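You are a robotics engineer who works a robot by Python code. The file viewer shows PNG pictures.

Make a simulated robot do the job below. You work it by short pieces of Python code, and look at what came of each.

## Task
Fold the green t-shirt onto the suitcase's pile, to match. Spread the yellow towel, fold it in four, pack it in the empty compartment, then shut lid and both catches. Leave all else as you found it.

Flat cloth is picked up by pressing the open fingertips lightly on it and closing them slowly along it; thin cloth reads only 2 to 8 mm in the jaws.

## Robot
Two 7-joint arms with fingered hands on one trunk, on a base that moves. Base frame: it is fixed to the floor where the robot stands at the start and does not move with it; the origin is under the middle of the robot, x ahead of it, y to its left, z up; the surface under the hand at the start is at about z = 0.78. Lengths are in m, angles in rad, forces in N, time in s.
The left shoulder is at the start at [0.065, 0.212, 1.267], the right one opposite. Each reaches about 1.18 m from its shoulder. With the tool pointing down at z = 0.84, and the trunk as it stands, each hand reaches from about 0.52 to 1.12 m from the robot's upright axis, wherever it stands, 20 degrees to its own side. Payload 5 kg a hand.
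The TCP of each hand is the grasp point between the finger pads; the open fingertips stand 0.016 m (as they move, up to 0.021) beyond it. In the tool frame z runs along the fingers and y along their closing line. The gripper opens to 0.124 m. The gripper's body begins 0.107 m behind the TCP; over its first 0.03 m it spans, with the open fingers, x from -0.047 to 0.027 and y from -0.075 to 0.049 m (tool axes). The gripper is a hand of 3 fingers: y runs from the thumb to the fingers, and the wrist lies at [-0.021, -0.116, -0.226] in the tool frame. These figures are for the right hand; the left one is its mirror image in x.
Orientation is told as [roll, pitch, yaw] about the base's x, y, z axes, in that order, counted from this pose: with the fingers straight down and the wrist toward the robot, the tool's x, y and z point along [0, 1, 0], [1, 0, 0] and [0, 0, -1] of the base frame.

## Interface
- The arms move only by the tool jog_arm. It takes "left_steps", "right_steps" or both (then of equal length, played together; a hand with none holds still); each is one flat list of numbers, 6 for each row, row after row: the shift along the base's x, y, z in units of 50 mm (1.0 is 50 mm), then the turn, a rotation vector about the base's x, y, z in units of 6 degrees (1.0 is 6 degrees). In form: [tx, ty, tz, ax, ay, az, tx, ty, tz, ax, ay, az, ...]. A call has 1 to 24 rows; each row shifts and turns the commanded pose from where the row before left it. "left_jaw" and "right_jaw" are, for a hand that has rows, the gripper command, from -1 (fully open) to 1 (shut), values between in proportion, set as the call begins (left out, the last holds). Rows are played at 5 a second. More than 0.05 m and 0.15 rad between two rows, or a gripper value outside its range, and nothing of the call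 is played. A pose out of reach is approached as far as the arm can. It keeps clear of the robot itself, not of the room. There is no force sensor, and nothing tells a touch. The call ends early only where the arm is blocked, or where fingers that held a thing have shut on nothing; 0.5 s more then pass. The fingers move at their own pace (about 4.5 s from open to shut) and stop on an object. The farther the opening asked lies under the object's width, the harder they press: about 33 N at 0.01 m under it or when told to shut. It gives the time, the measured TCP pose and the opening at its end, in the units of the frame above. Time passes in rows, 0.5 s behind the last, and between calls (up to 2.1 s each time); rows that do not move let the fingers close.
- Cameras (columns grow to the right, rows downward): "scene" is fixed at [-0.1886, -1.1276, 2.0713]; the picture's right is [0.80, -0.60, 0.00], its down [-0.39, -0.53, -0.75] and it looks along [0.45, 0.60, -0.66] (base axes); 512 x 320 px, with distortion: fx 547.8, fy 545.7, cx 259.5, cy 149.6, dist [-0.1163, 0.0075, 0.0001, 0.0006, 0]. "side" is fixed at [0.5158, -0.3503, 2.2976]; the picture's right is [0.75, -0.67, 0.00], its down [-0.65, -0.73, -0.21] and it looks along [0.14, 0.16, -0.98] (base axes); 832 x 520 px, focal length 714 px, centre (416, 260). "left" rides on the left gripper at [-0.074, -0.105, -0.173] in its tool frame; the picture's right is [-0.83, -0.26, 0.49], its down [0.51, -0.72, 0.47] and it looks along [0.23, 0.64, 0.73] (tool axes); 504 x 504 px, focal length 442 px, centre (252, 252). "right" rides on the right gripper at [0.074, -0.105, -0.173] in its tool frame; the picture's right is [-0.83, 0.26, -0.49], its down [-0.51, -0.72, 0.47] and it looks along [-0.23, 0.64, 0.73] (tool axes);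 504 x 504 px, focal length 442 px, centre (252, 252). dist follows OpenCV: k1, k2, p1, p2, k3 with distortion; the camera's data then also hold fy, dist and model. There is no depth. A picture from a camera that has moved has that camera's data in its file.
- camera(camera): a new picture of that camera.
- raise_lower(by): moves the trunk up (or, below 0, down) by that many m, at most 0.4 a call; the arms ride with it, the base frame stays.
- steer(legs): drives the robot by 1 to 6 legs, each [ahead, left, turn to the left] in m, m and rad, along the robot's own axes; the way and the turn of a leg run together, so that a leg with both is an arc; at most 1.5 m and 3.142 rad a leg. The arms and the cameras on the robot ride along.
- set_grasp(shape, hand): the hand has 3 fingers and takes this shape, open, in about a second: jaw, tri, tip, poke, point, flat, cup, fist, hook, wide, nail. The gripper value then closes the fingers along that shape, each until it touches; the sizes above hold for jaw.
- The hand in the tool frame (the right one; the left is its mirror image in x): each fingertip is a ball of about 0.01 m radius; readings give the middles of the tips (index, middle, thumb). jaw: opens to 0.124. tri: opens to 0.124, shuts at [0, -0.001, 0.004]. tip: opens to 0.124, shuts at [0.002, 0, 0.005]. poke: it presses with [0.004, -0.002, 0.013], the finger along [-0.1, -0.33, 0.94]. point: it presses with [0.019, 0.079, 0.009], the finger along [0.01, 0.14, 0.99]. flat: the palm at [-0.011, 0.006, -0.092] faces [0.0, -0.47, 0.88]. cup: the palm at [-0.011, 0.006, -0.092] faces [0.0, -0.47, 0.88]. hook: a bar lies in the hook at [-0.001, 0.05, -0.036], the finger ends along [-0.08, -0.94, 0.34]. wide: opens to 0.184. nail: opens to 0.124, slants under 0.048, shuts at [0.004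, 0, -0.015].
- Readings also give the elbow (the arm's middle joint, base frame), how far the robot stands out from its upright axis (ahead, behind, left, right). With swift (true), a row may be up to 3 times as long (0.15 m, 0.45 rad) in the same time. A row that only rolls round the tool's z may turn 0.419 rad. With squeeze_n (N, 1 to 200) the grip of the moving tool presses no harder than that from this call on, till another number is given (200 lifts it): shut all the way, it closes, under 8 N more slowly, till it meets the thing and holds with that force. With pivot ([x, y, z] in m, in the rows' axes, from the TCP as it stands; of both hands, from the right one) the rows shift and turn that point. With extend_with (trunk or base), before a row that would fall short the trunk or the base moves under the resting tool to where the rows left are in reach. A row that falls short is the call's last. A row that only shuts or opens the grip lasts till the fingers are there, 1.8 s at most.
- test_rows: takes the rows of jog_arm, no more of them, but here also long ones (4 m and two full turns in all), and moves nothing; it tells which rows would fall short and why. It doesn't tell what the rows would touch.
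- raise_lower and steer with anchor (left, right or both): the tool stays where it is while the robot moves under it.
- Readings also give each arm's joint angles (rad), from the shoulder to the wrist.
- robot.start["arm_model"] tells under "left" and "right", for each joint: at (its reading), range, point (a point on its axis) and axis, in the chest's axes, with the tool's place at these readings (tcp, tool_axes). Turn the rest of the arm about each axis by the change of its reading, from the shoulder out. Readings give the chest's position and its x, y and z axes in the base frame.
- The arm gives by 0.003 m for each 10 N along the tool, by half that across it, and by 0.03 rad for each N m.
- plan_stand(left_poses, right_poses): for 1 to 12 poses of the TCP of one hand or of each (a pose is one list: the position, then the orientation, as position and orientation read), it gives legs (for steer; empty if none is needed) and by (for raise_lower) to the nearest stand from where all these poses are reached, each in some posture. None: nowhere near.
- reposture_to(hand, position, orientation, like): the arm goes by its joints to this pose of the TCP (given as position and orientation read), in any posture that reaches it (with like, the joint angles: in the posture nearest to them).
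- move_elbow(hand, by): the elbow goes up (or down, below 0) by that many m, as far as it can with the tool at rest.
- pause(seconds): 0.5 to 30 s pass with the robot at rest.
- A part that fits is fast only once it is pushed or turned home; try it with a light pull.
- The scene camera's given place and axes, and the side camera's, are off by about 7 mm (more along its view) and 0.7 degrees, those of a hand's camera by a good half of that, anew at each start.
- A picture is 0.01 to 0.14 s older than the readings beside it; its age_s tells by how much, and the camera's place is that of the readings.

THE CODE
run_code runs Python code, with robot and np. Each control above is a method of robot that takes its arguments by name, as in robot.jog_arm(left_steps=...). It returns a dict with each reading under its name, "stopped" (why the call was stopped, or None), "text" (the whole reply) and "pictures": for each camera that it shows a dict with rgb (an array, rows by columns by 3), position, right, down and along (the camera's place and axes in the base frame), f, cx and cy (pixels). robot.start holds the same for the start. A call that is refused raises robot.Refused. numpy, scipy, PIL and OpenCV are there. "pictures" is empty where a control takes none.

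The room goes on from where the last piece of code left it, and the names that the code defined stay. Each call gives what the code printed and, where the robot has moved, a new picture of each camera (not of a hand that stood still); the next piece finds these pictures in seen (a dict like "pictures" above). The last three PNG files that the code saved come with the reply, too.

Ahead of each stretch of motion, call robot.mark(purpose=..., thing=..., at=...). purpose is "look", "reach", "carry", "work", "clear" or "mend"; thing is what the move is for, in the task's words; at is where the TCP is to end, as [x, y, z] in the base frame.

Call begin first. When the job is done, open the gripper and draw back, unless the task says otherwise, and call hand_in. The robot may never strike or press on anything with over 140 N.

Request:
begin()

```text
The code runs in /workdir/runs/start0.
time_s: 0.0
left_position: [0.6107, 0.4178, 0.9586]
left_orientation: [0.0, -0.009, 0.002]
left_gripper_width: 0.1235
left_shape: jaw
left_fingertips: [[-0.0081, 0.071, 0.0043], [0.0163, 0.071, 0.0044], [0.0008, -0.0721, 0.0014]]
left_joint angles: [0.593, 0.635, 0.223, 2.176, 0.667, -1.691, 0.195]
left_elbow: [0.1611, 0.502, 0.897]
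right_position: [0.7051, -0.1537, 0.9702]
right_orientation: [0.002, -0.005, 0.005]
right_gripper_width: 0.1235
right_shape: jaw
right_fingertips: [[0.0097, 0.0713, 0.0042], [-0.0158, 0.0723, 0.0053], [0.0002, -0.072, 0.0017]]
right_joint angles: [1.094, 0.59, -0.578, 2.079, 0.503, -1.717, 0.738]
right_elbow: [0.3398, -0.4609, 0.9641]
trunk travel left (down, up): [-0.459, 0.104]
robot x, y, heading: [-0.0021, 0.0031, 0.002]
stands out: [0.8, 0.26, 0.59, 0.55]
chest position: [0.0472, -0.0, 1.2754]
chest axes: [[0.9082, 0.0, -0.4185], [0.0, 1.0, 0.0], [0.4185, 0.0, 0.9082]]
at 0 s; pictures: scene, right, left, side
```

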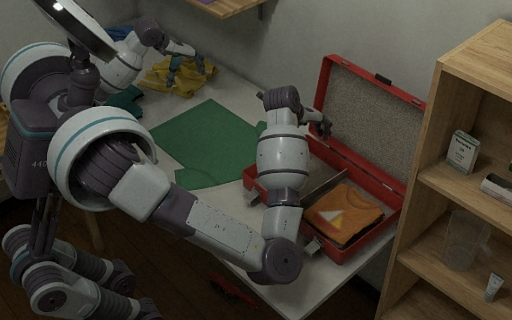

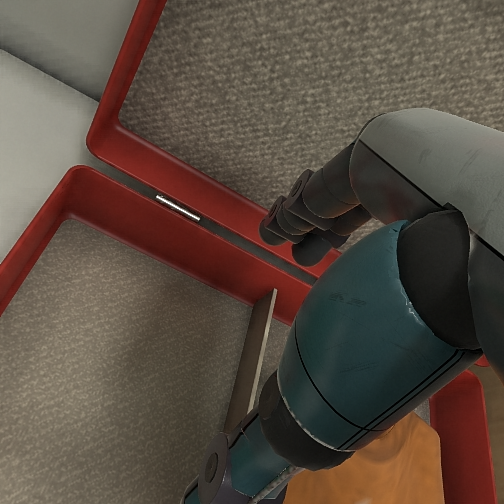

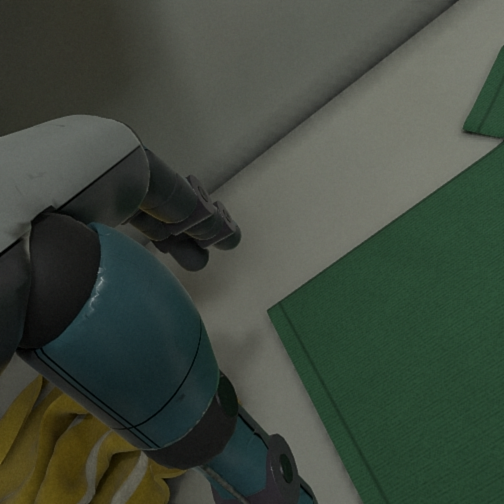

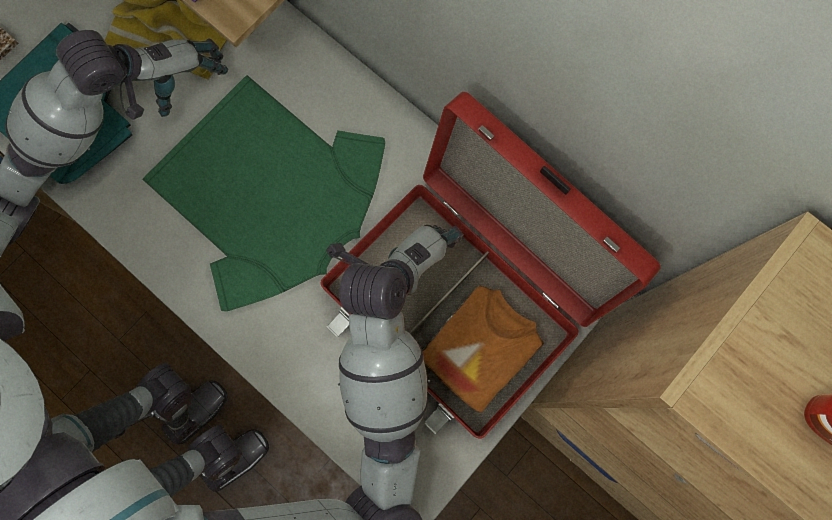

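```python
import numpy as np, cv2, json
from PIL import Image
S=robot.start
print(S.keys())
for k,v in S['pictures'].items():
    print(k,{a:(b if a!='rgb' else b.shape) for a,b in v.items()})
print(S['arm_model'])
def save(rgb,name,scale=1,crop=None,gain=1.0):
    im=rgb
    if crop: im=im[crop[1]:crop[3],crop[0]:crop[2]]
    im=cv2.resize(im,None,fx=scale,fy=scale,interpolation=cv2.INTER_CUBIC)
    if gain!=1.0: im=np.clip(255*(im/255.)**(1/gain),0,255).astype(np.uint8)
    Image.fromarray(im).save(name)
save(S['pictures']['side']['rgb'],'a.png',2,gain=1.4)
save(S['pictures']['scene']['rgb'],'b.png',3,gain=1.4)
```

```text
dict_keys(['stopped', 'text', 'time_s', 'left_position', 'left_orientation', 'left_gripper_width', 'left_shape', 'left_fingertips', 'left_joint angles', 'left_elbow', 'right_position', 'right_orientation', 'right_gripper_width', 'right_shape', 'right_fingertips', 'right_joint angles', 'right_elbow', 'trunk travel left (down, up)', 'robot x, y, heading', 'stands out', 'chest position', 'chest axes', 'pictures', 'arm_model'])
scene {'position': array([-0.1886, -1.1276,  2.0713]), 'right': array([ 0.8009, -0.5988,  0.    ]), 'down': array([-0.3949, -0.5281, -0.7518]), 'along': array([ 0.4502,  0.6021, -0.6594]), 'f': 547.8, 'cx': 259.5, 'cy': 149.6, 'fy': 545.7, 'dist': array([-1.163e-01,  7.500e-03,  1.000e-04,  6.000e-04,  0.000e+00]), 'model': 'radial', 'age_s': 0.028, 'rgb': (320, 512, 3)}
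right {'position': array([ 0.5986, -0.0811,  1.1434]), 'right': array([ 0.2621, -0.8306,  0.4911]), 'down': array([-0.7174, -0.5082, -0.4766]), 'along': array([ 0.6455, -0.2275, -0.7291]), 'f': 441.7, 'cx': 252.0, 'cy': 252.0, 'age_s': 0.04, 'rgb': (504, 504, 3)}
left {'position': array([0.5049, 0.3442, 1.1313]), 'right': array([-0.2571, -0.83  , -0.495 ]), 'down': array([-0.7175,  0.507 , -0.4774]), 'along': array([ 0.6473,  0.2324, -0.7259]), 'f': 441.7, 'cx': 252.0, 'cy': 252.0, 'age_s': 0.049, 'rgb': (504, 504, 3)}
side {'position': array([ 0.5158, -0.3503,  2.2976]), 'right': array([ 0.7456, -0.6664,  0.    ]), 'down': array([-0.6518, -0.7293, -0.2082]), 'along': array([ 0.1387,  0.1552, -0.9781]), 'f': 714.3, 'cx': 416.0, 'cy': 260.0, 'age_s': 0.046, 'rgb': (520, 832, 3)}
{'left': {'at': [0.59271, 0.636, 0.2234, 2.17608, 0.66759, -1.69053, 0.19513], 'range': [[-1.15192, 2.96706], [-0.40143, 2.56563], [-2.56563, 2.56563], [0.03491, 2.51327], [-2.86234, 2.86234], [-2.00713, 2.00713], [-3.00197, 3.00197]], 'point': [[0.02, 0.1279, 0.0], [0.02, 0.2117, 0.0], [0.0845, 0.297, -0.0958], [0.2614, 0.5023, -0.2957], [0.339, 0.4964, -0.1724], [0.4438, 0.4389, 0.1031], [0.4924, 0.439, 0.0774]], 'axis': [[0.0, -1.0, 0.0], [0.8294, 0.0, 0.5587], [-0.4494, -0.594, 0.6672], [0.5074, -0.7845, -0.3566], [-0.3489, 0.1914, -0.9174], [-0.0893, -0.9813, -0.1708], [-0.8845, -0.0006, 0.4665]], 'slides': [False, False, False, False, False, False, False], 'tcp': [0.6446, 0.4177, -0.0517], 'tool_axes': [[-0.0011, 1.0, -0.0007], [0.9049, 0.0013, 0.4257], [0.4257, -0.0002, -0.9049]]}, 'right': {'at': [1.09519, 0.5894, -0.5777, 2.07834, 0.50196, -1.71653, 0.73845], 'range': [[-1.15192, 2.96706], [-0.40143, 2.56563], [-2.56563, 2.56563], [0.03491, 2.51327], [-2.86234, 2.86234], [-2.00713, 2.00713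], [-3.00197, 3.00197]], 'point': [[0.02, -0.128, 0.0], [0.02, -0.2117, 0.0], [0.1261, -0.2915, -0.0546], [0.397, -0.4614, -0.1604], [0.4615, -0.3767, -0.0608], [0.5252, -0.1764, 0.1537], [0.5737, -0.1761, 0.1279]], 'axis': [[0.0, -1.0, 0.0], [-0.4579, 0.0, -0.889], [0.739, -0.5559, -0.3807], [-0.1639, -0.6964, 0.6987], [0.212, 0.6669, 0.7144], [0.3199, -0.7381, 0.5941], [0.8829, 0.0047, -0.4696]], 'slides': [False, False, False, False, False, False, False], 'tcp': [0.7253, -0.154, -0.0017], 'tool_axes': [[-0.0051, 1.0, 0.0003], [0.9064, 0.0045, 0.4225], [0.4225, 0.0025, -0.9064]]}}
at 0 s; pictures: a.png, b.png
```

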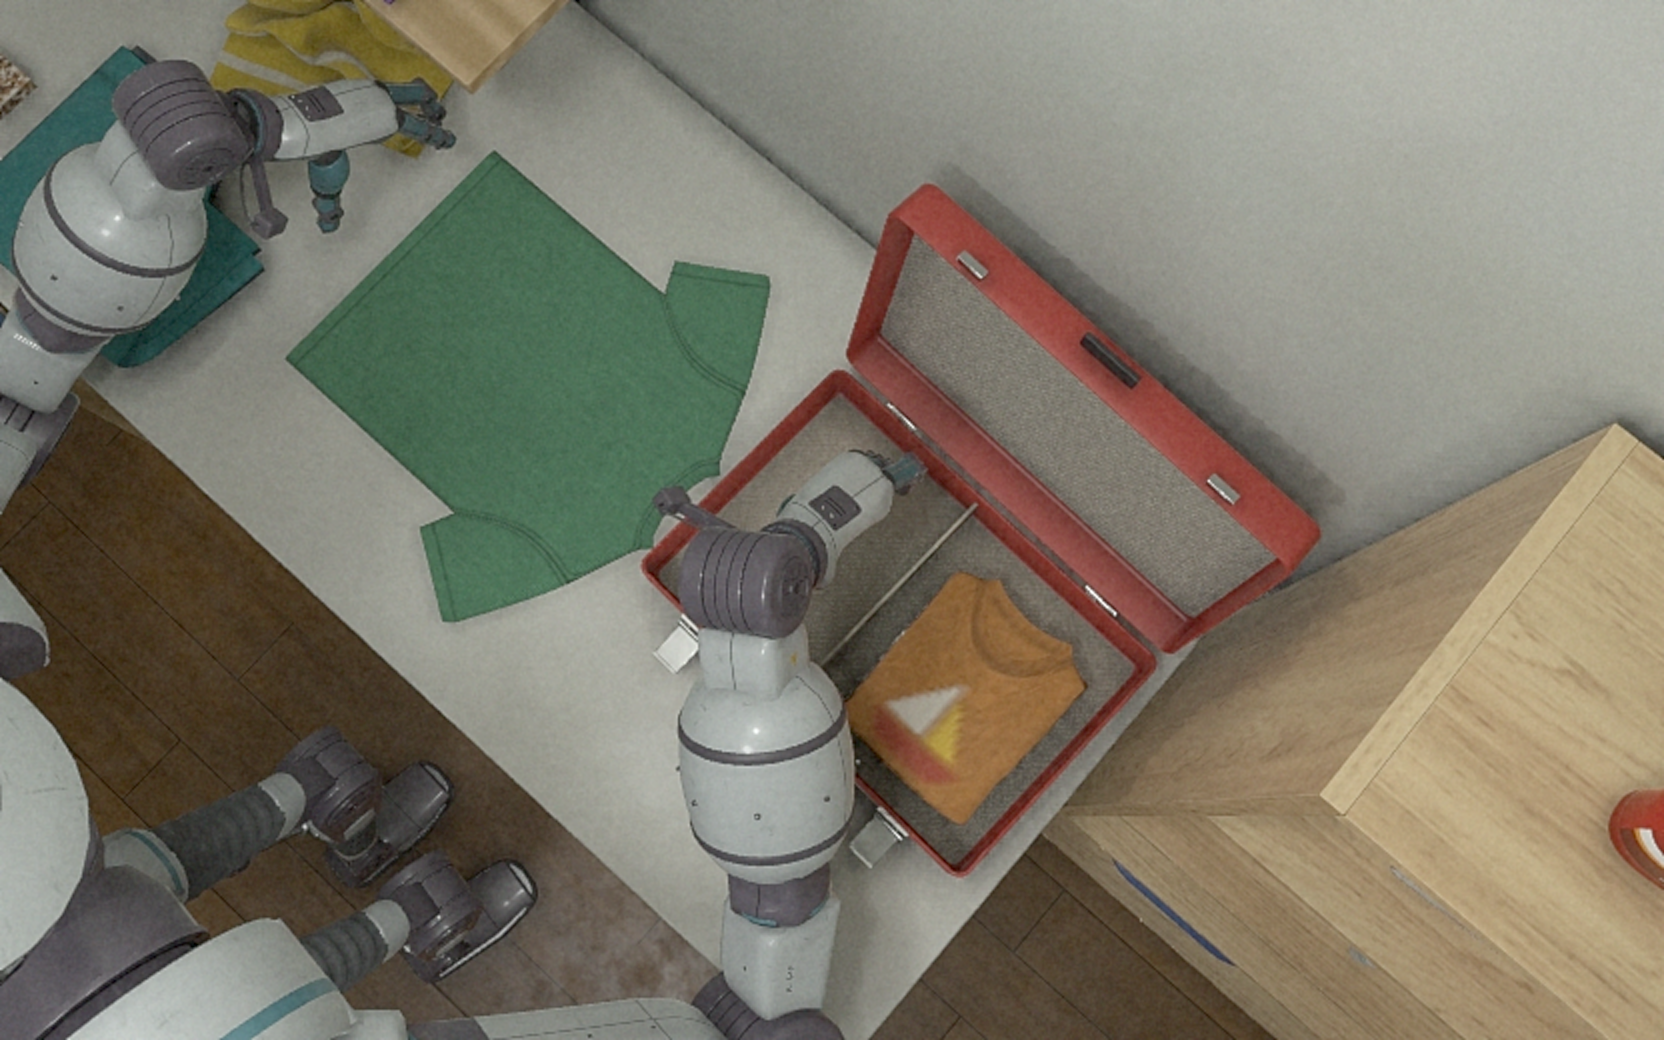

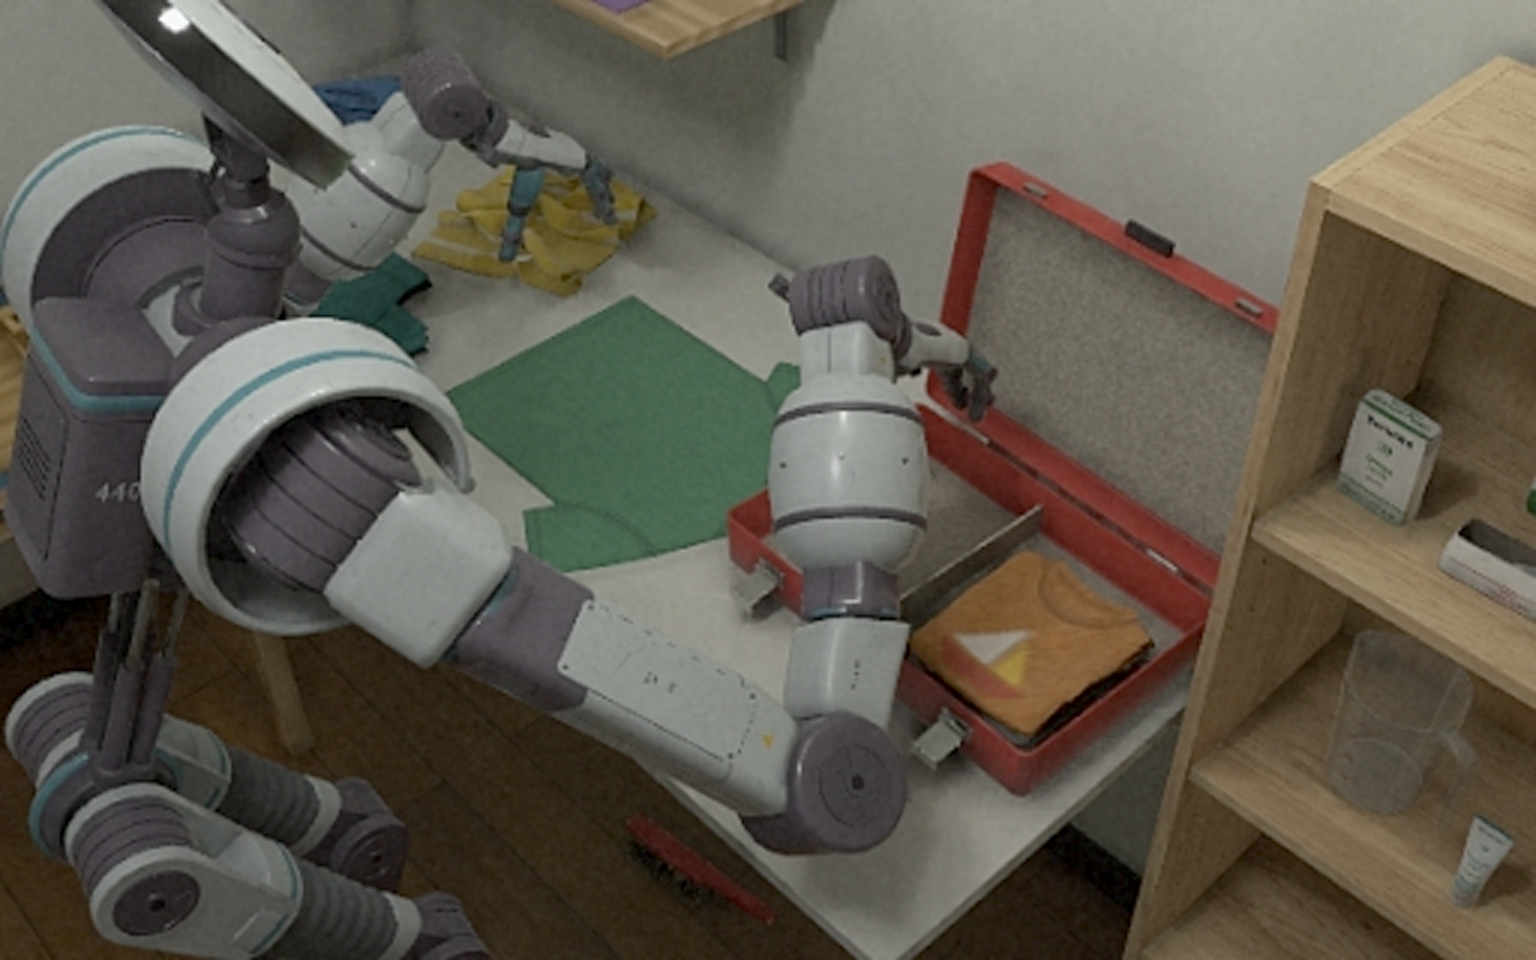

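```python
def proj(c,P):
    P=np.atleast_2d(np.array(P,float)); d=P-np.array(c['position'])
    x=d@np.array(c['right']); y=d@np.array(c['down']); z=d@np.array(c['along'])
    x=x/z;y=y/z
    if 'dist' in c and c['dist'] is not None:
        k1,k2,p1,p2,k3=c['dist']; r2=x*x+y*y; f=1+k1*r2+k2*r2**2+k3*r2**3
        x,y=x*f+2*p1*x*y+p2*(r2+2*x*x), y*f+p1*(r2+2*y*y)+2*p2*x*y
    u=c['cx']+c['f']*x; v=c['cy']+c.get('fy',c['f'])*y
    u=np.where(z>0,u,-1e4)
    return np.stack([u,v],-1)
def ray(c,uv):
    x=(uv[0]-c['cx'])/c['f']; y=(uv[1]-c['cy'])/c.get('fy',c['f'])
    if 'dist' in c and c['dist'] is not None:
        p=cv2.undistortPoints(np.array([[[x,y]]],float),np.eye(3),np.array(c['dist']))[0,0]; x,y=p
    d=x*np.array(c['right'])+y*np.array(c['down'])+np.array(c['along'])
    return np.array(c['position']),d/np.linalg.norm(d)
def onz(c,uv,z):
    o,d=ray(c,uv); return o+d*(z-o[2])/d[2]
def tri(*obs):
    A=np.zeros((3,3));b=np.zeros(3);R=[]
    for c,uv in obs:
        o,d=ray(c,uv); M=np.eye(3)-np.outer(d,d); A+=M;b+=M@o;R.append((o,M))
    p=np.linalg.solve(A,b); return p,[float(np.linalg.norm(M@(p-o))) for o,M in R]
def ortho(c,name,z=0.78,xr=(0.15,1.0),yr=(-0.65,1.0),res=0.001,gain=1.4,grid=0.1,pts=None):
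    # picture: up = +x, left = +y
    xs=np.arange(xr[1],xr[0],-res); ys=np.arange(yr[1],yr[0],-res)
    X,Y=np.meshgrid(xs,ys,indexing='ij')
    uv=proj(c,np.stack([X.ravel(),Y.ravel(),np.full(X.size,z)],-1)).reshape(X.shape+(2,)).astype(np.float32)
    im=cv2.remap(c['rgb'],uv[...,0],uv[...,1],cv2.INTER_CUBIC)
    im=np.clip(255*(im/255.)**(1/gain),0,255).astype(np.uint8).copy()
    raw=im.copy()
    if grid:
        ov=im.copy()
        for x in np.arange(np.ceil(xr[0]/grid)*grid,xr[1],grid):
            r=int(round((xr[1]-x)/res)); cv2.line(ov,(0,r),(im.shape[1],r),(255,255,255),1); cv2.putText(im,'%.2f'%x,(2,r-2),0,0.45,(255,255,0),1);cv2.putText(ov,'%.2f'%x,(2,r-2),0,0.45,(255,255,0),1)
        for y in np.arange(np.ceil(yr[0]/grid)*grid,yr[1],grid):
            q=int(round((yr[1]-y)/res)); cv2.line(ov,(q,0),(q,im.shape[0]),(255,255,255),1); cv2.putText(im,'%.2f'%y,(q+2,12),0,0.45,(255,255,0),1);cv2.putText(ov,'%.2f'%y,(q+2,12),0,0.45,(255,255,0),1)
        im=cv2.addWeighted(im,0.7,ov,0.3,0)
    if pts is not None:
        for p in pts: cv2.circle(im,(int(round((yr[1]-p[1])/res)),int(round((xr[1]-p[0])/res))),3,(255,0,255),-1)
    if name: Image.fromarray(im).save(name)
    return raw
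P0=S['pictures']
_=ortho(P0['side'],'a.png')
_=ortho(P0['scene'],'b.png',yr=(-0.65,1.3),res=0.0012)
sd=P0['side'];sc=P0['scene']
def s2(u,v): return ((u+.5)/2-.5,(v+.5)/2-.5)
def s3(u,v): return ((u+.5)/3-.5,(v+.5)/3-.5)
print('hem far',tri((sd,s2(495,152)),(sc,s3(633,296)),(P0['left'],(267,311))))
print('hem far',tri((sd,s2(495,152)),(sc,s3(633,296))))
print('hem far',tri((sd,s2(495,152)),(P0['left'],(267,311))))
print('far sleeve',tri((sd,s2(676,262)),(P0['left'],(463,131))))
print('near sleeve',tri((sd,s2(421,527)),(sc,s3(524,510))))
print('divider',tri((sd,s2(975,506)),(sc,s3(1040,507)),(P0['right'],(275,289))))
print('lid TL',tri((sd,s2(928,185)),(sc,s3(1000,163))))
print('shelf',tri((sd,s2(472,88)),(sc,s3(664,50))))
print('case corner',tri((sd,s2(958,873)),(sc,s3(1028,757))))
print('case corner FL',tri((sd,s2(644,566)),(sc,s3(729,515))))
print('pile corner',tri((sd,s2(958,822)),(sc,s3(1030,733))))
print('pile corner',tri((sd,s2(1085,686)),(sc,s3(1153,643))))
```

```text
hem far (array([0.74474696, 0.47042032, 0.75624251]), [0.017205031092079236, 0.014591839499756757, 0.010543981556173136])
hem far (array([0.74633133, 0.48460826, 0.73659554]), [0.014026213560759528, 0.014026213560759102])
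hem far (array([0.72611609, 0.45636282, 0.80449201]), [0.0020078239859268343, 0.002007823985926895])
far sleeve (array([0.79417045, 0.22329155, 0.79849543]), [0.0007024572204905261, 0.0007024572204906191])
near sleeve (array([0.40079305, 0.18375961, 0.75023291]), [0.013074110499593105, 0.013074110499593259])
divider (array([ 0.85611852, -0.21546891,  0.80882079]), [0.012903087590983672, 0.010663511493887818, 0.010196952237648448])
lid TL (array([0.96099637, 0.00764714, 1.10151573]), [0.007359857375341578, 0.007359857375341611])
shelf (array([0.69831318, 0.28949361, 1.20937498]), [0.009493441915465651, 0.00949344191546566])
case corner (array([ 0.58479057, -0.47667654,  0.81424499]), [0.009058343627127893, 0.009058343627127728])
case corner FL (array([ 0.55272109, -0.02574936,  0.81320358]), [0.010073390981194964, 0.010073390981195095])
pile corner (array([ 0.62158019, -0.44206731,  0.78923163]), [0.010352914199523534, 0.010352914199523555])
pile corner (array([ 0.81759449, -0.4276758 ,  0.77797794]), [0.008482154490722042, 0.008482154490721762])
at 0 s; pictures: a.png, b.png
```

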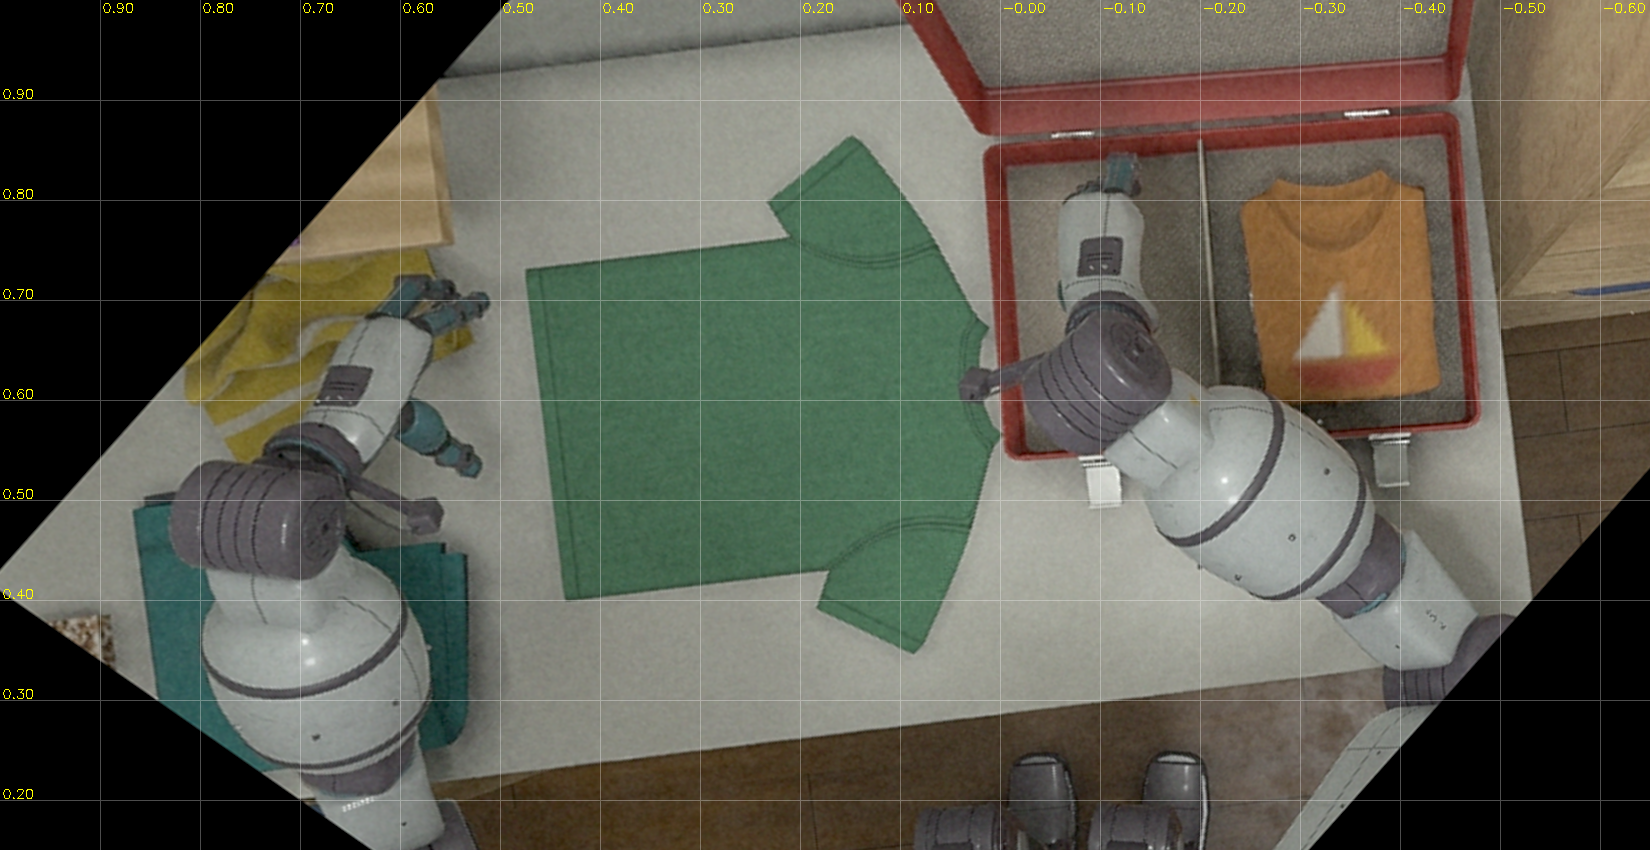

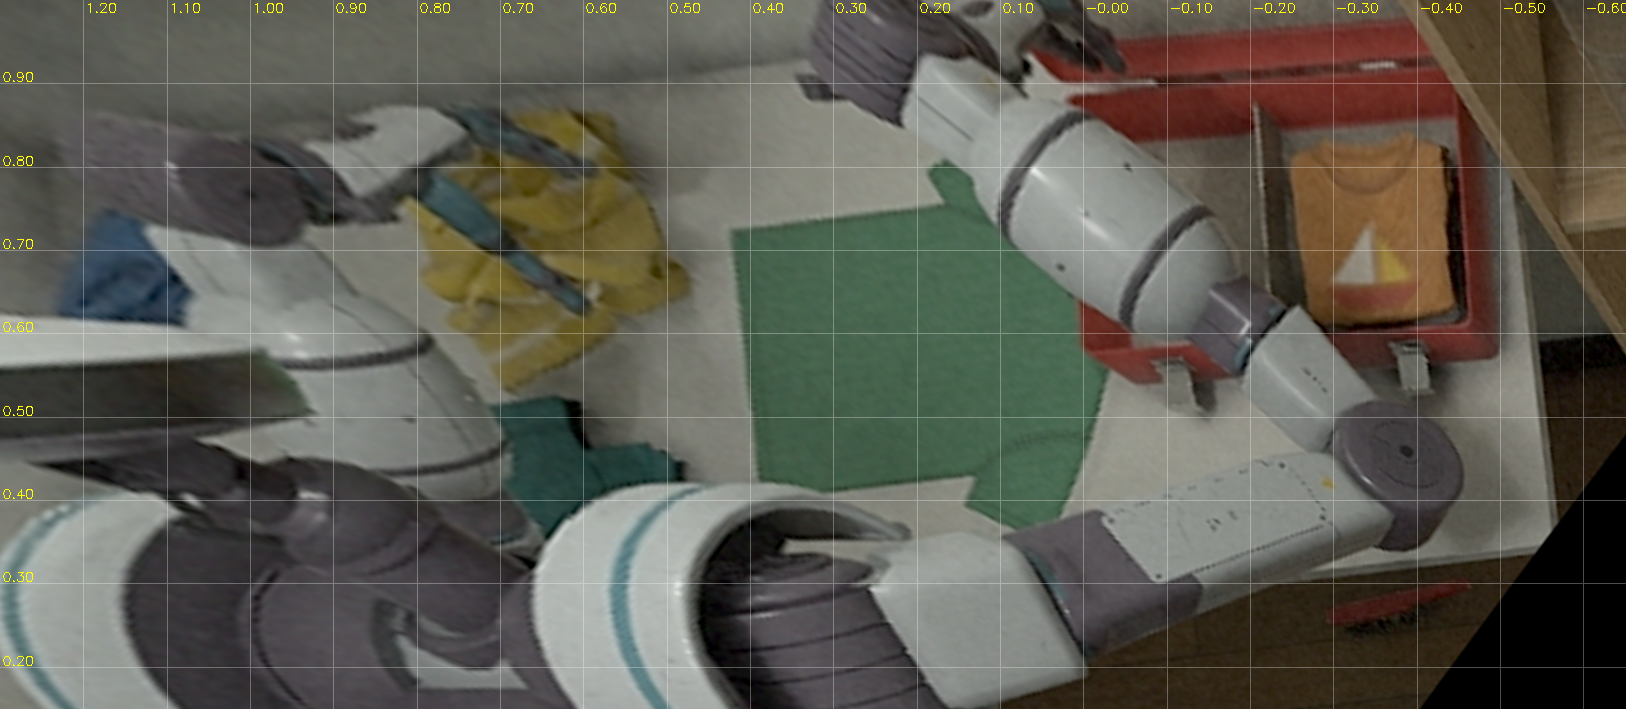

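```python
from scipy.spatial.transform import Rotation as Rot
def snap(name,n=4):
    acc=None
    for i in range(n):
        r=robot.camera(camera=name); c=r['pictures'][name]
        acc=c['rgb'].astype(float) if acc is None else acc+c['rgb']
    c=dict(c); c['rgb']=np.round(acc/n).astype(np.uint8); return c
r=robot.camera(camera='side'); print(r.keys()); print(r['text'])
A0={k:snap(k,6) for k in ['side','scene','left','right']}
R0=np.array([[0,1,0],[1,0,0],[0,0,-1]],float).T
def Rtool(rpy): return Rot.from_euler('xyz',rpy).as_matrix()@R0
def tips(r,h): return np.array(r[h+'_position'])+np.array(r[h+'_fingertips'])@Rtool(r[h+'_orientation']).T
def zoom(c,box,scale,gain=1.5,pts=None,step=10):
    im=c['rgb'][box[1]:box[3],box[0]:box[2]]
    im=cv2.resize(im,None,fx=scale,fy=scale,interpolation=cv2.INTER_CUBIC)
    im=np.clip(255*(im/255.)**(1/gain),0,255).astype(np.uint8).copy()
    f=lambda u,v:(int(round((u-box[0]+.5)*scale-.5)),int(round((v-box[1]+.5)*scale-.5)))
    if step:
        for u in range((box[0]//step+1)*step,box[2],step):
            q=f(u,0)[0]; cv2.line(im,(q,0),(q,6),(255,255,0),1); cv2.putText(im,str(u),(q-10,17),0,0.35,(255,255,0),1)
        for v in range((box[1]//step+1)*step,box[3],step):
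            q=f(0,v)[1]; cv2.line(im,(0,q),(6,q),(255,255,0),1); cv2.putText(im,str(v),(8,q+4),0,0.35,(255,255,0),1)
    if pts is not None:
        for uv in proj(c,pts): cv2.circle(im,f(*uv),3,(255,0,255),-1)
    return im
def put(name,*ims):
    H=max(i.shape[0] for i in ims)
    Image.fromarray(np.hstack([np.pad(i,((0,H-i.shape[0]),(0,4),(0,0))) for i in ims])).save(name)
T=np.vstack([tips(S,'left'),tips(S,'right')]); print(T)
print(proj(A0['side'],T),proj(A0['scene'],T))
put('a.png',zoom(A0['side'],(140,20,250,130),7,pts=T),zoom(A0['side'],(400,200,490,290),7,pts=T))
put('b.png',zoom(A0['scene'],(130,30,230,110),8,pts=T),zoom(A0['scene'],(280,80,360,160),8,pts=T))
put('c.png',zoom(A0['side'],(400,270,570,450),5),zoom(A0['scene'],(280,160,410,280),6))
```

```text
dict_keys(['stopped', 'text', 'taken', 'pictures'])
taken
[[ 0.68175188  0.40984209  0.95493917]
 [ 0.68170398  0.43424204  0.95483917]
 [ 0.53861406  0.41845583  0.95655117]
 [ 0.77637058 -0.14363514  0.96637596]
 [ 0.7775038  -0.16912754  0.96522998]
 [ 0.63310928 -0.15385655  0.96814043]]
[[227.96340273  71.87886479]
 [220.48057425  63.68741038]
 [169.31487051 112.4151475 ]
 [445.48347131 237.37666541]
 [454.85540417 246.78156884]
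 [392.96380741 290.25870054]] [[200.13541468  65.90288   ]
 [196.71883421  63.16999847]
 [165.69782722  77.31339632]
 [316.73520614 127.86451339]
 [322.26795407 132.03470326]
 [283.90814855 146.56318152]]
at 0 s; pictures: a.png, b.png, c.png
```

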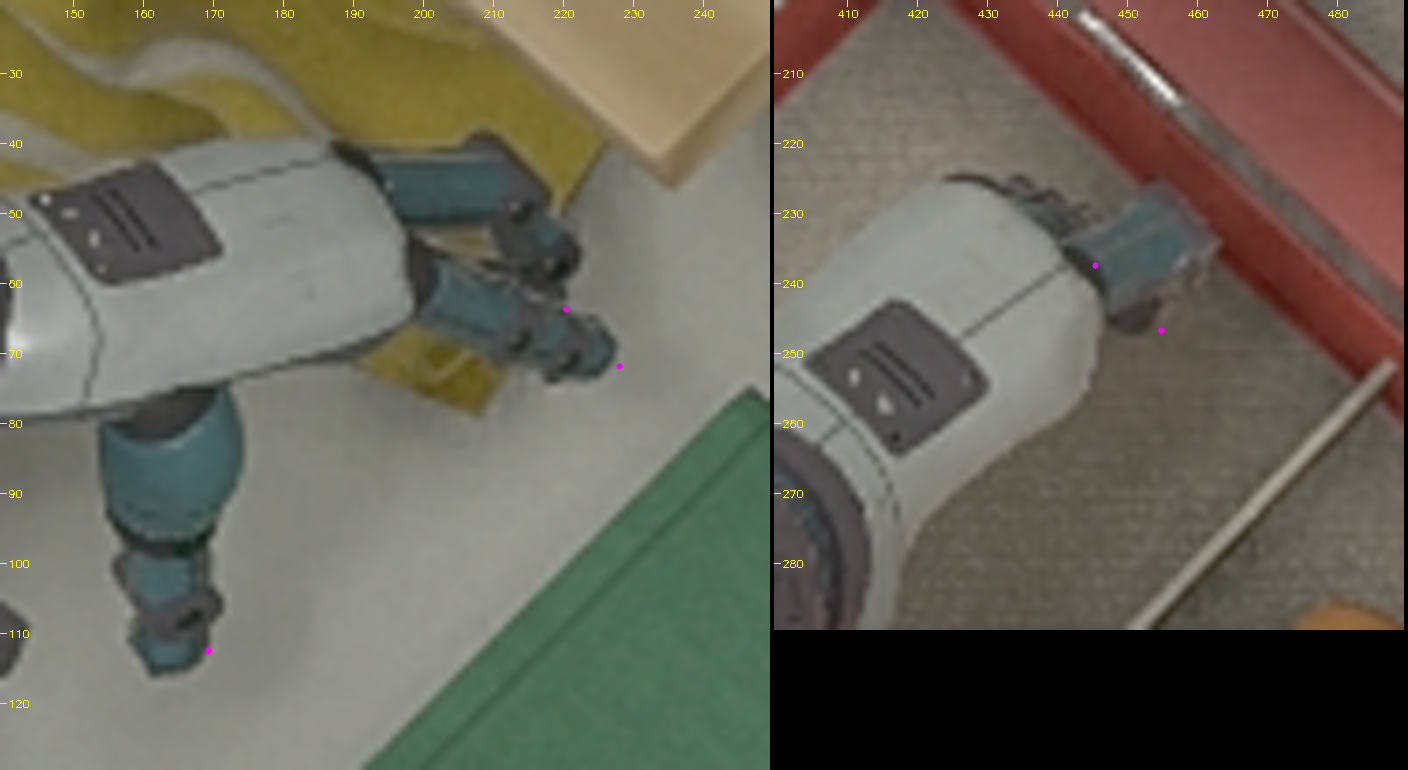

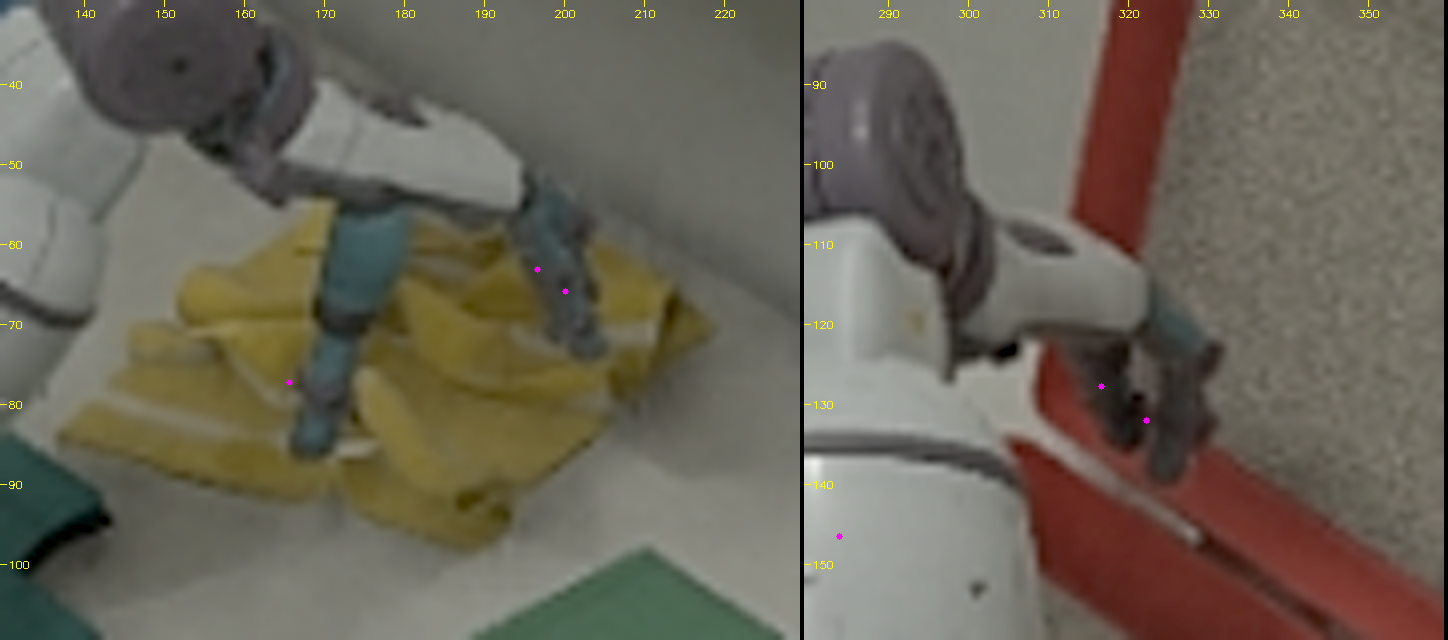

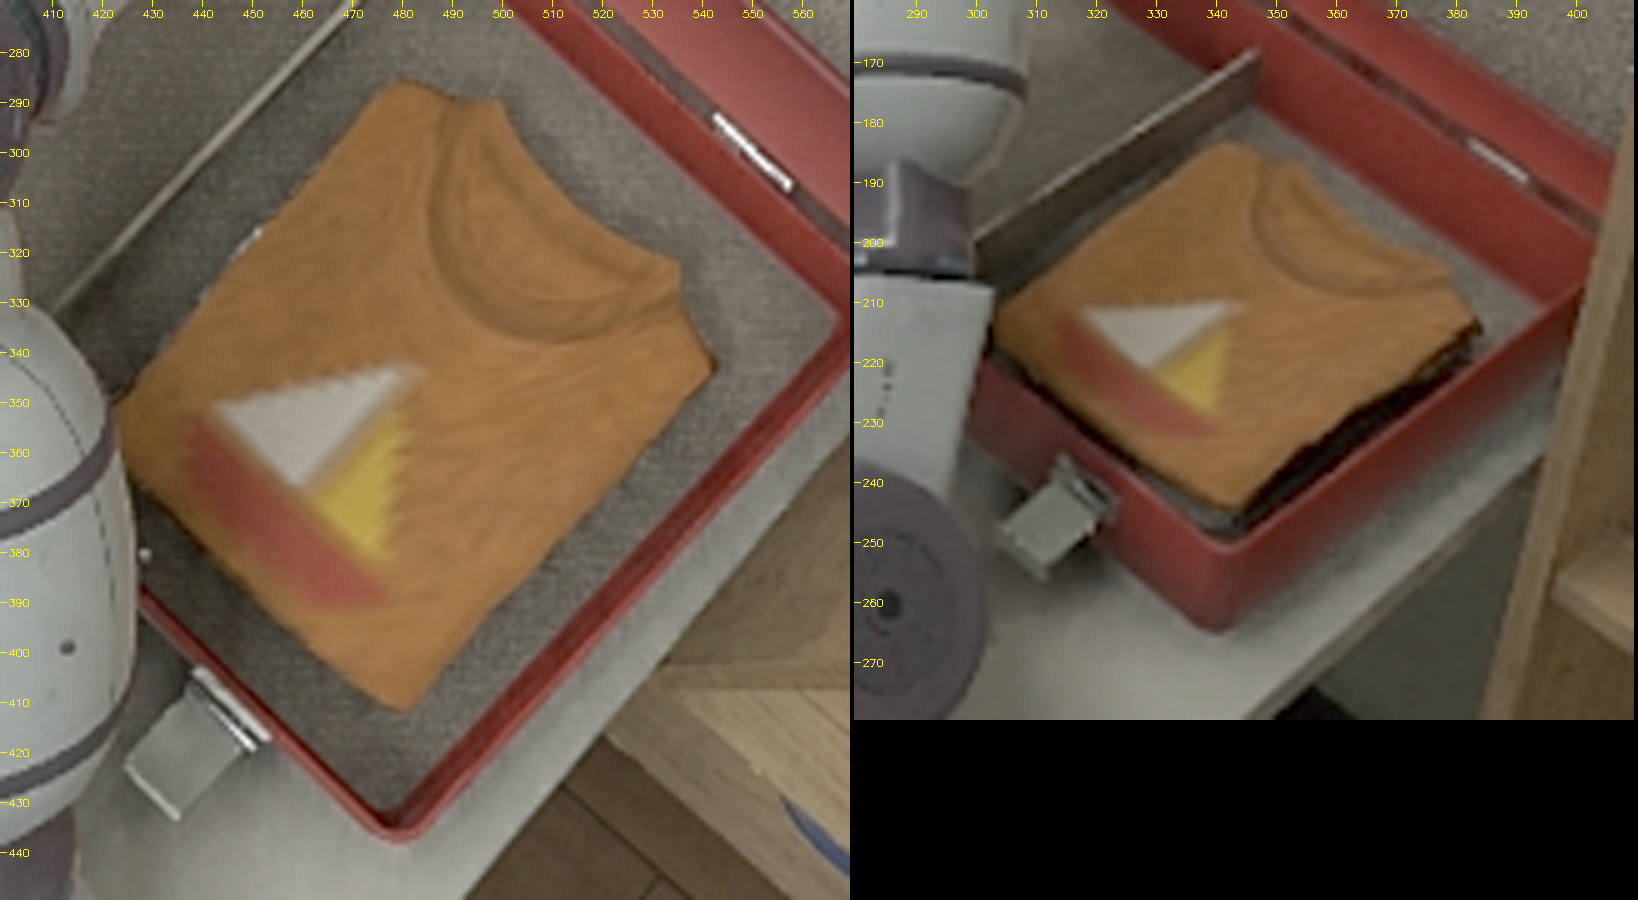

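```python
put('a.png',zoom(A0['side'],(130,60,400,320),4),zoom(A0['scene'],(135,85,275,200),4))
put('b.png',zoom(A0['left'],(0,0,504,504),1.6,step=50),zoom(A0['right'],(0,0,504,504),1.6,step=50))
put('c.png',zoom(A0['side'],(310,80,680,450),2.6,step=20),zoom(A0['scene'],(230,40,440,280),3.6,step=20))
```

```text
at 0 s; pictures: a.png, b.png, c.png
```

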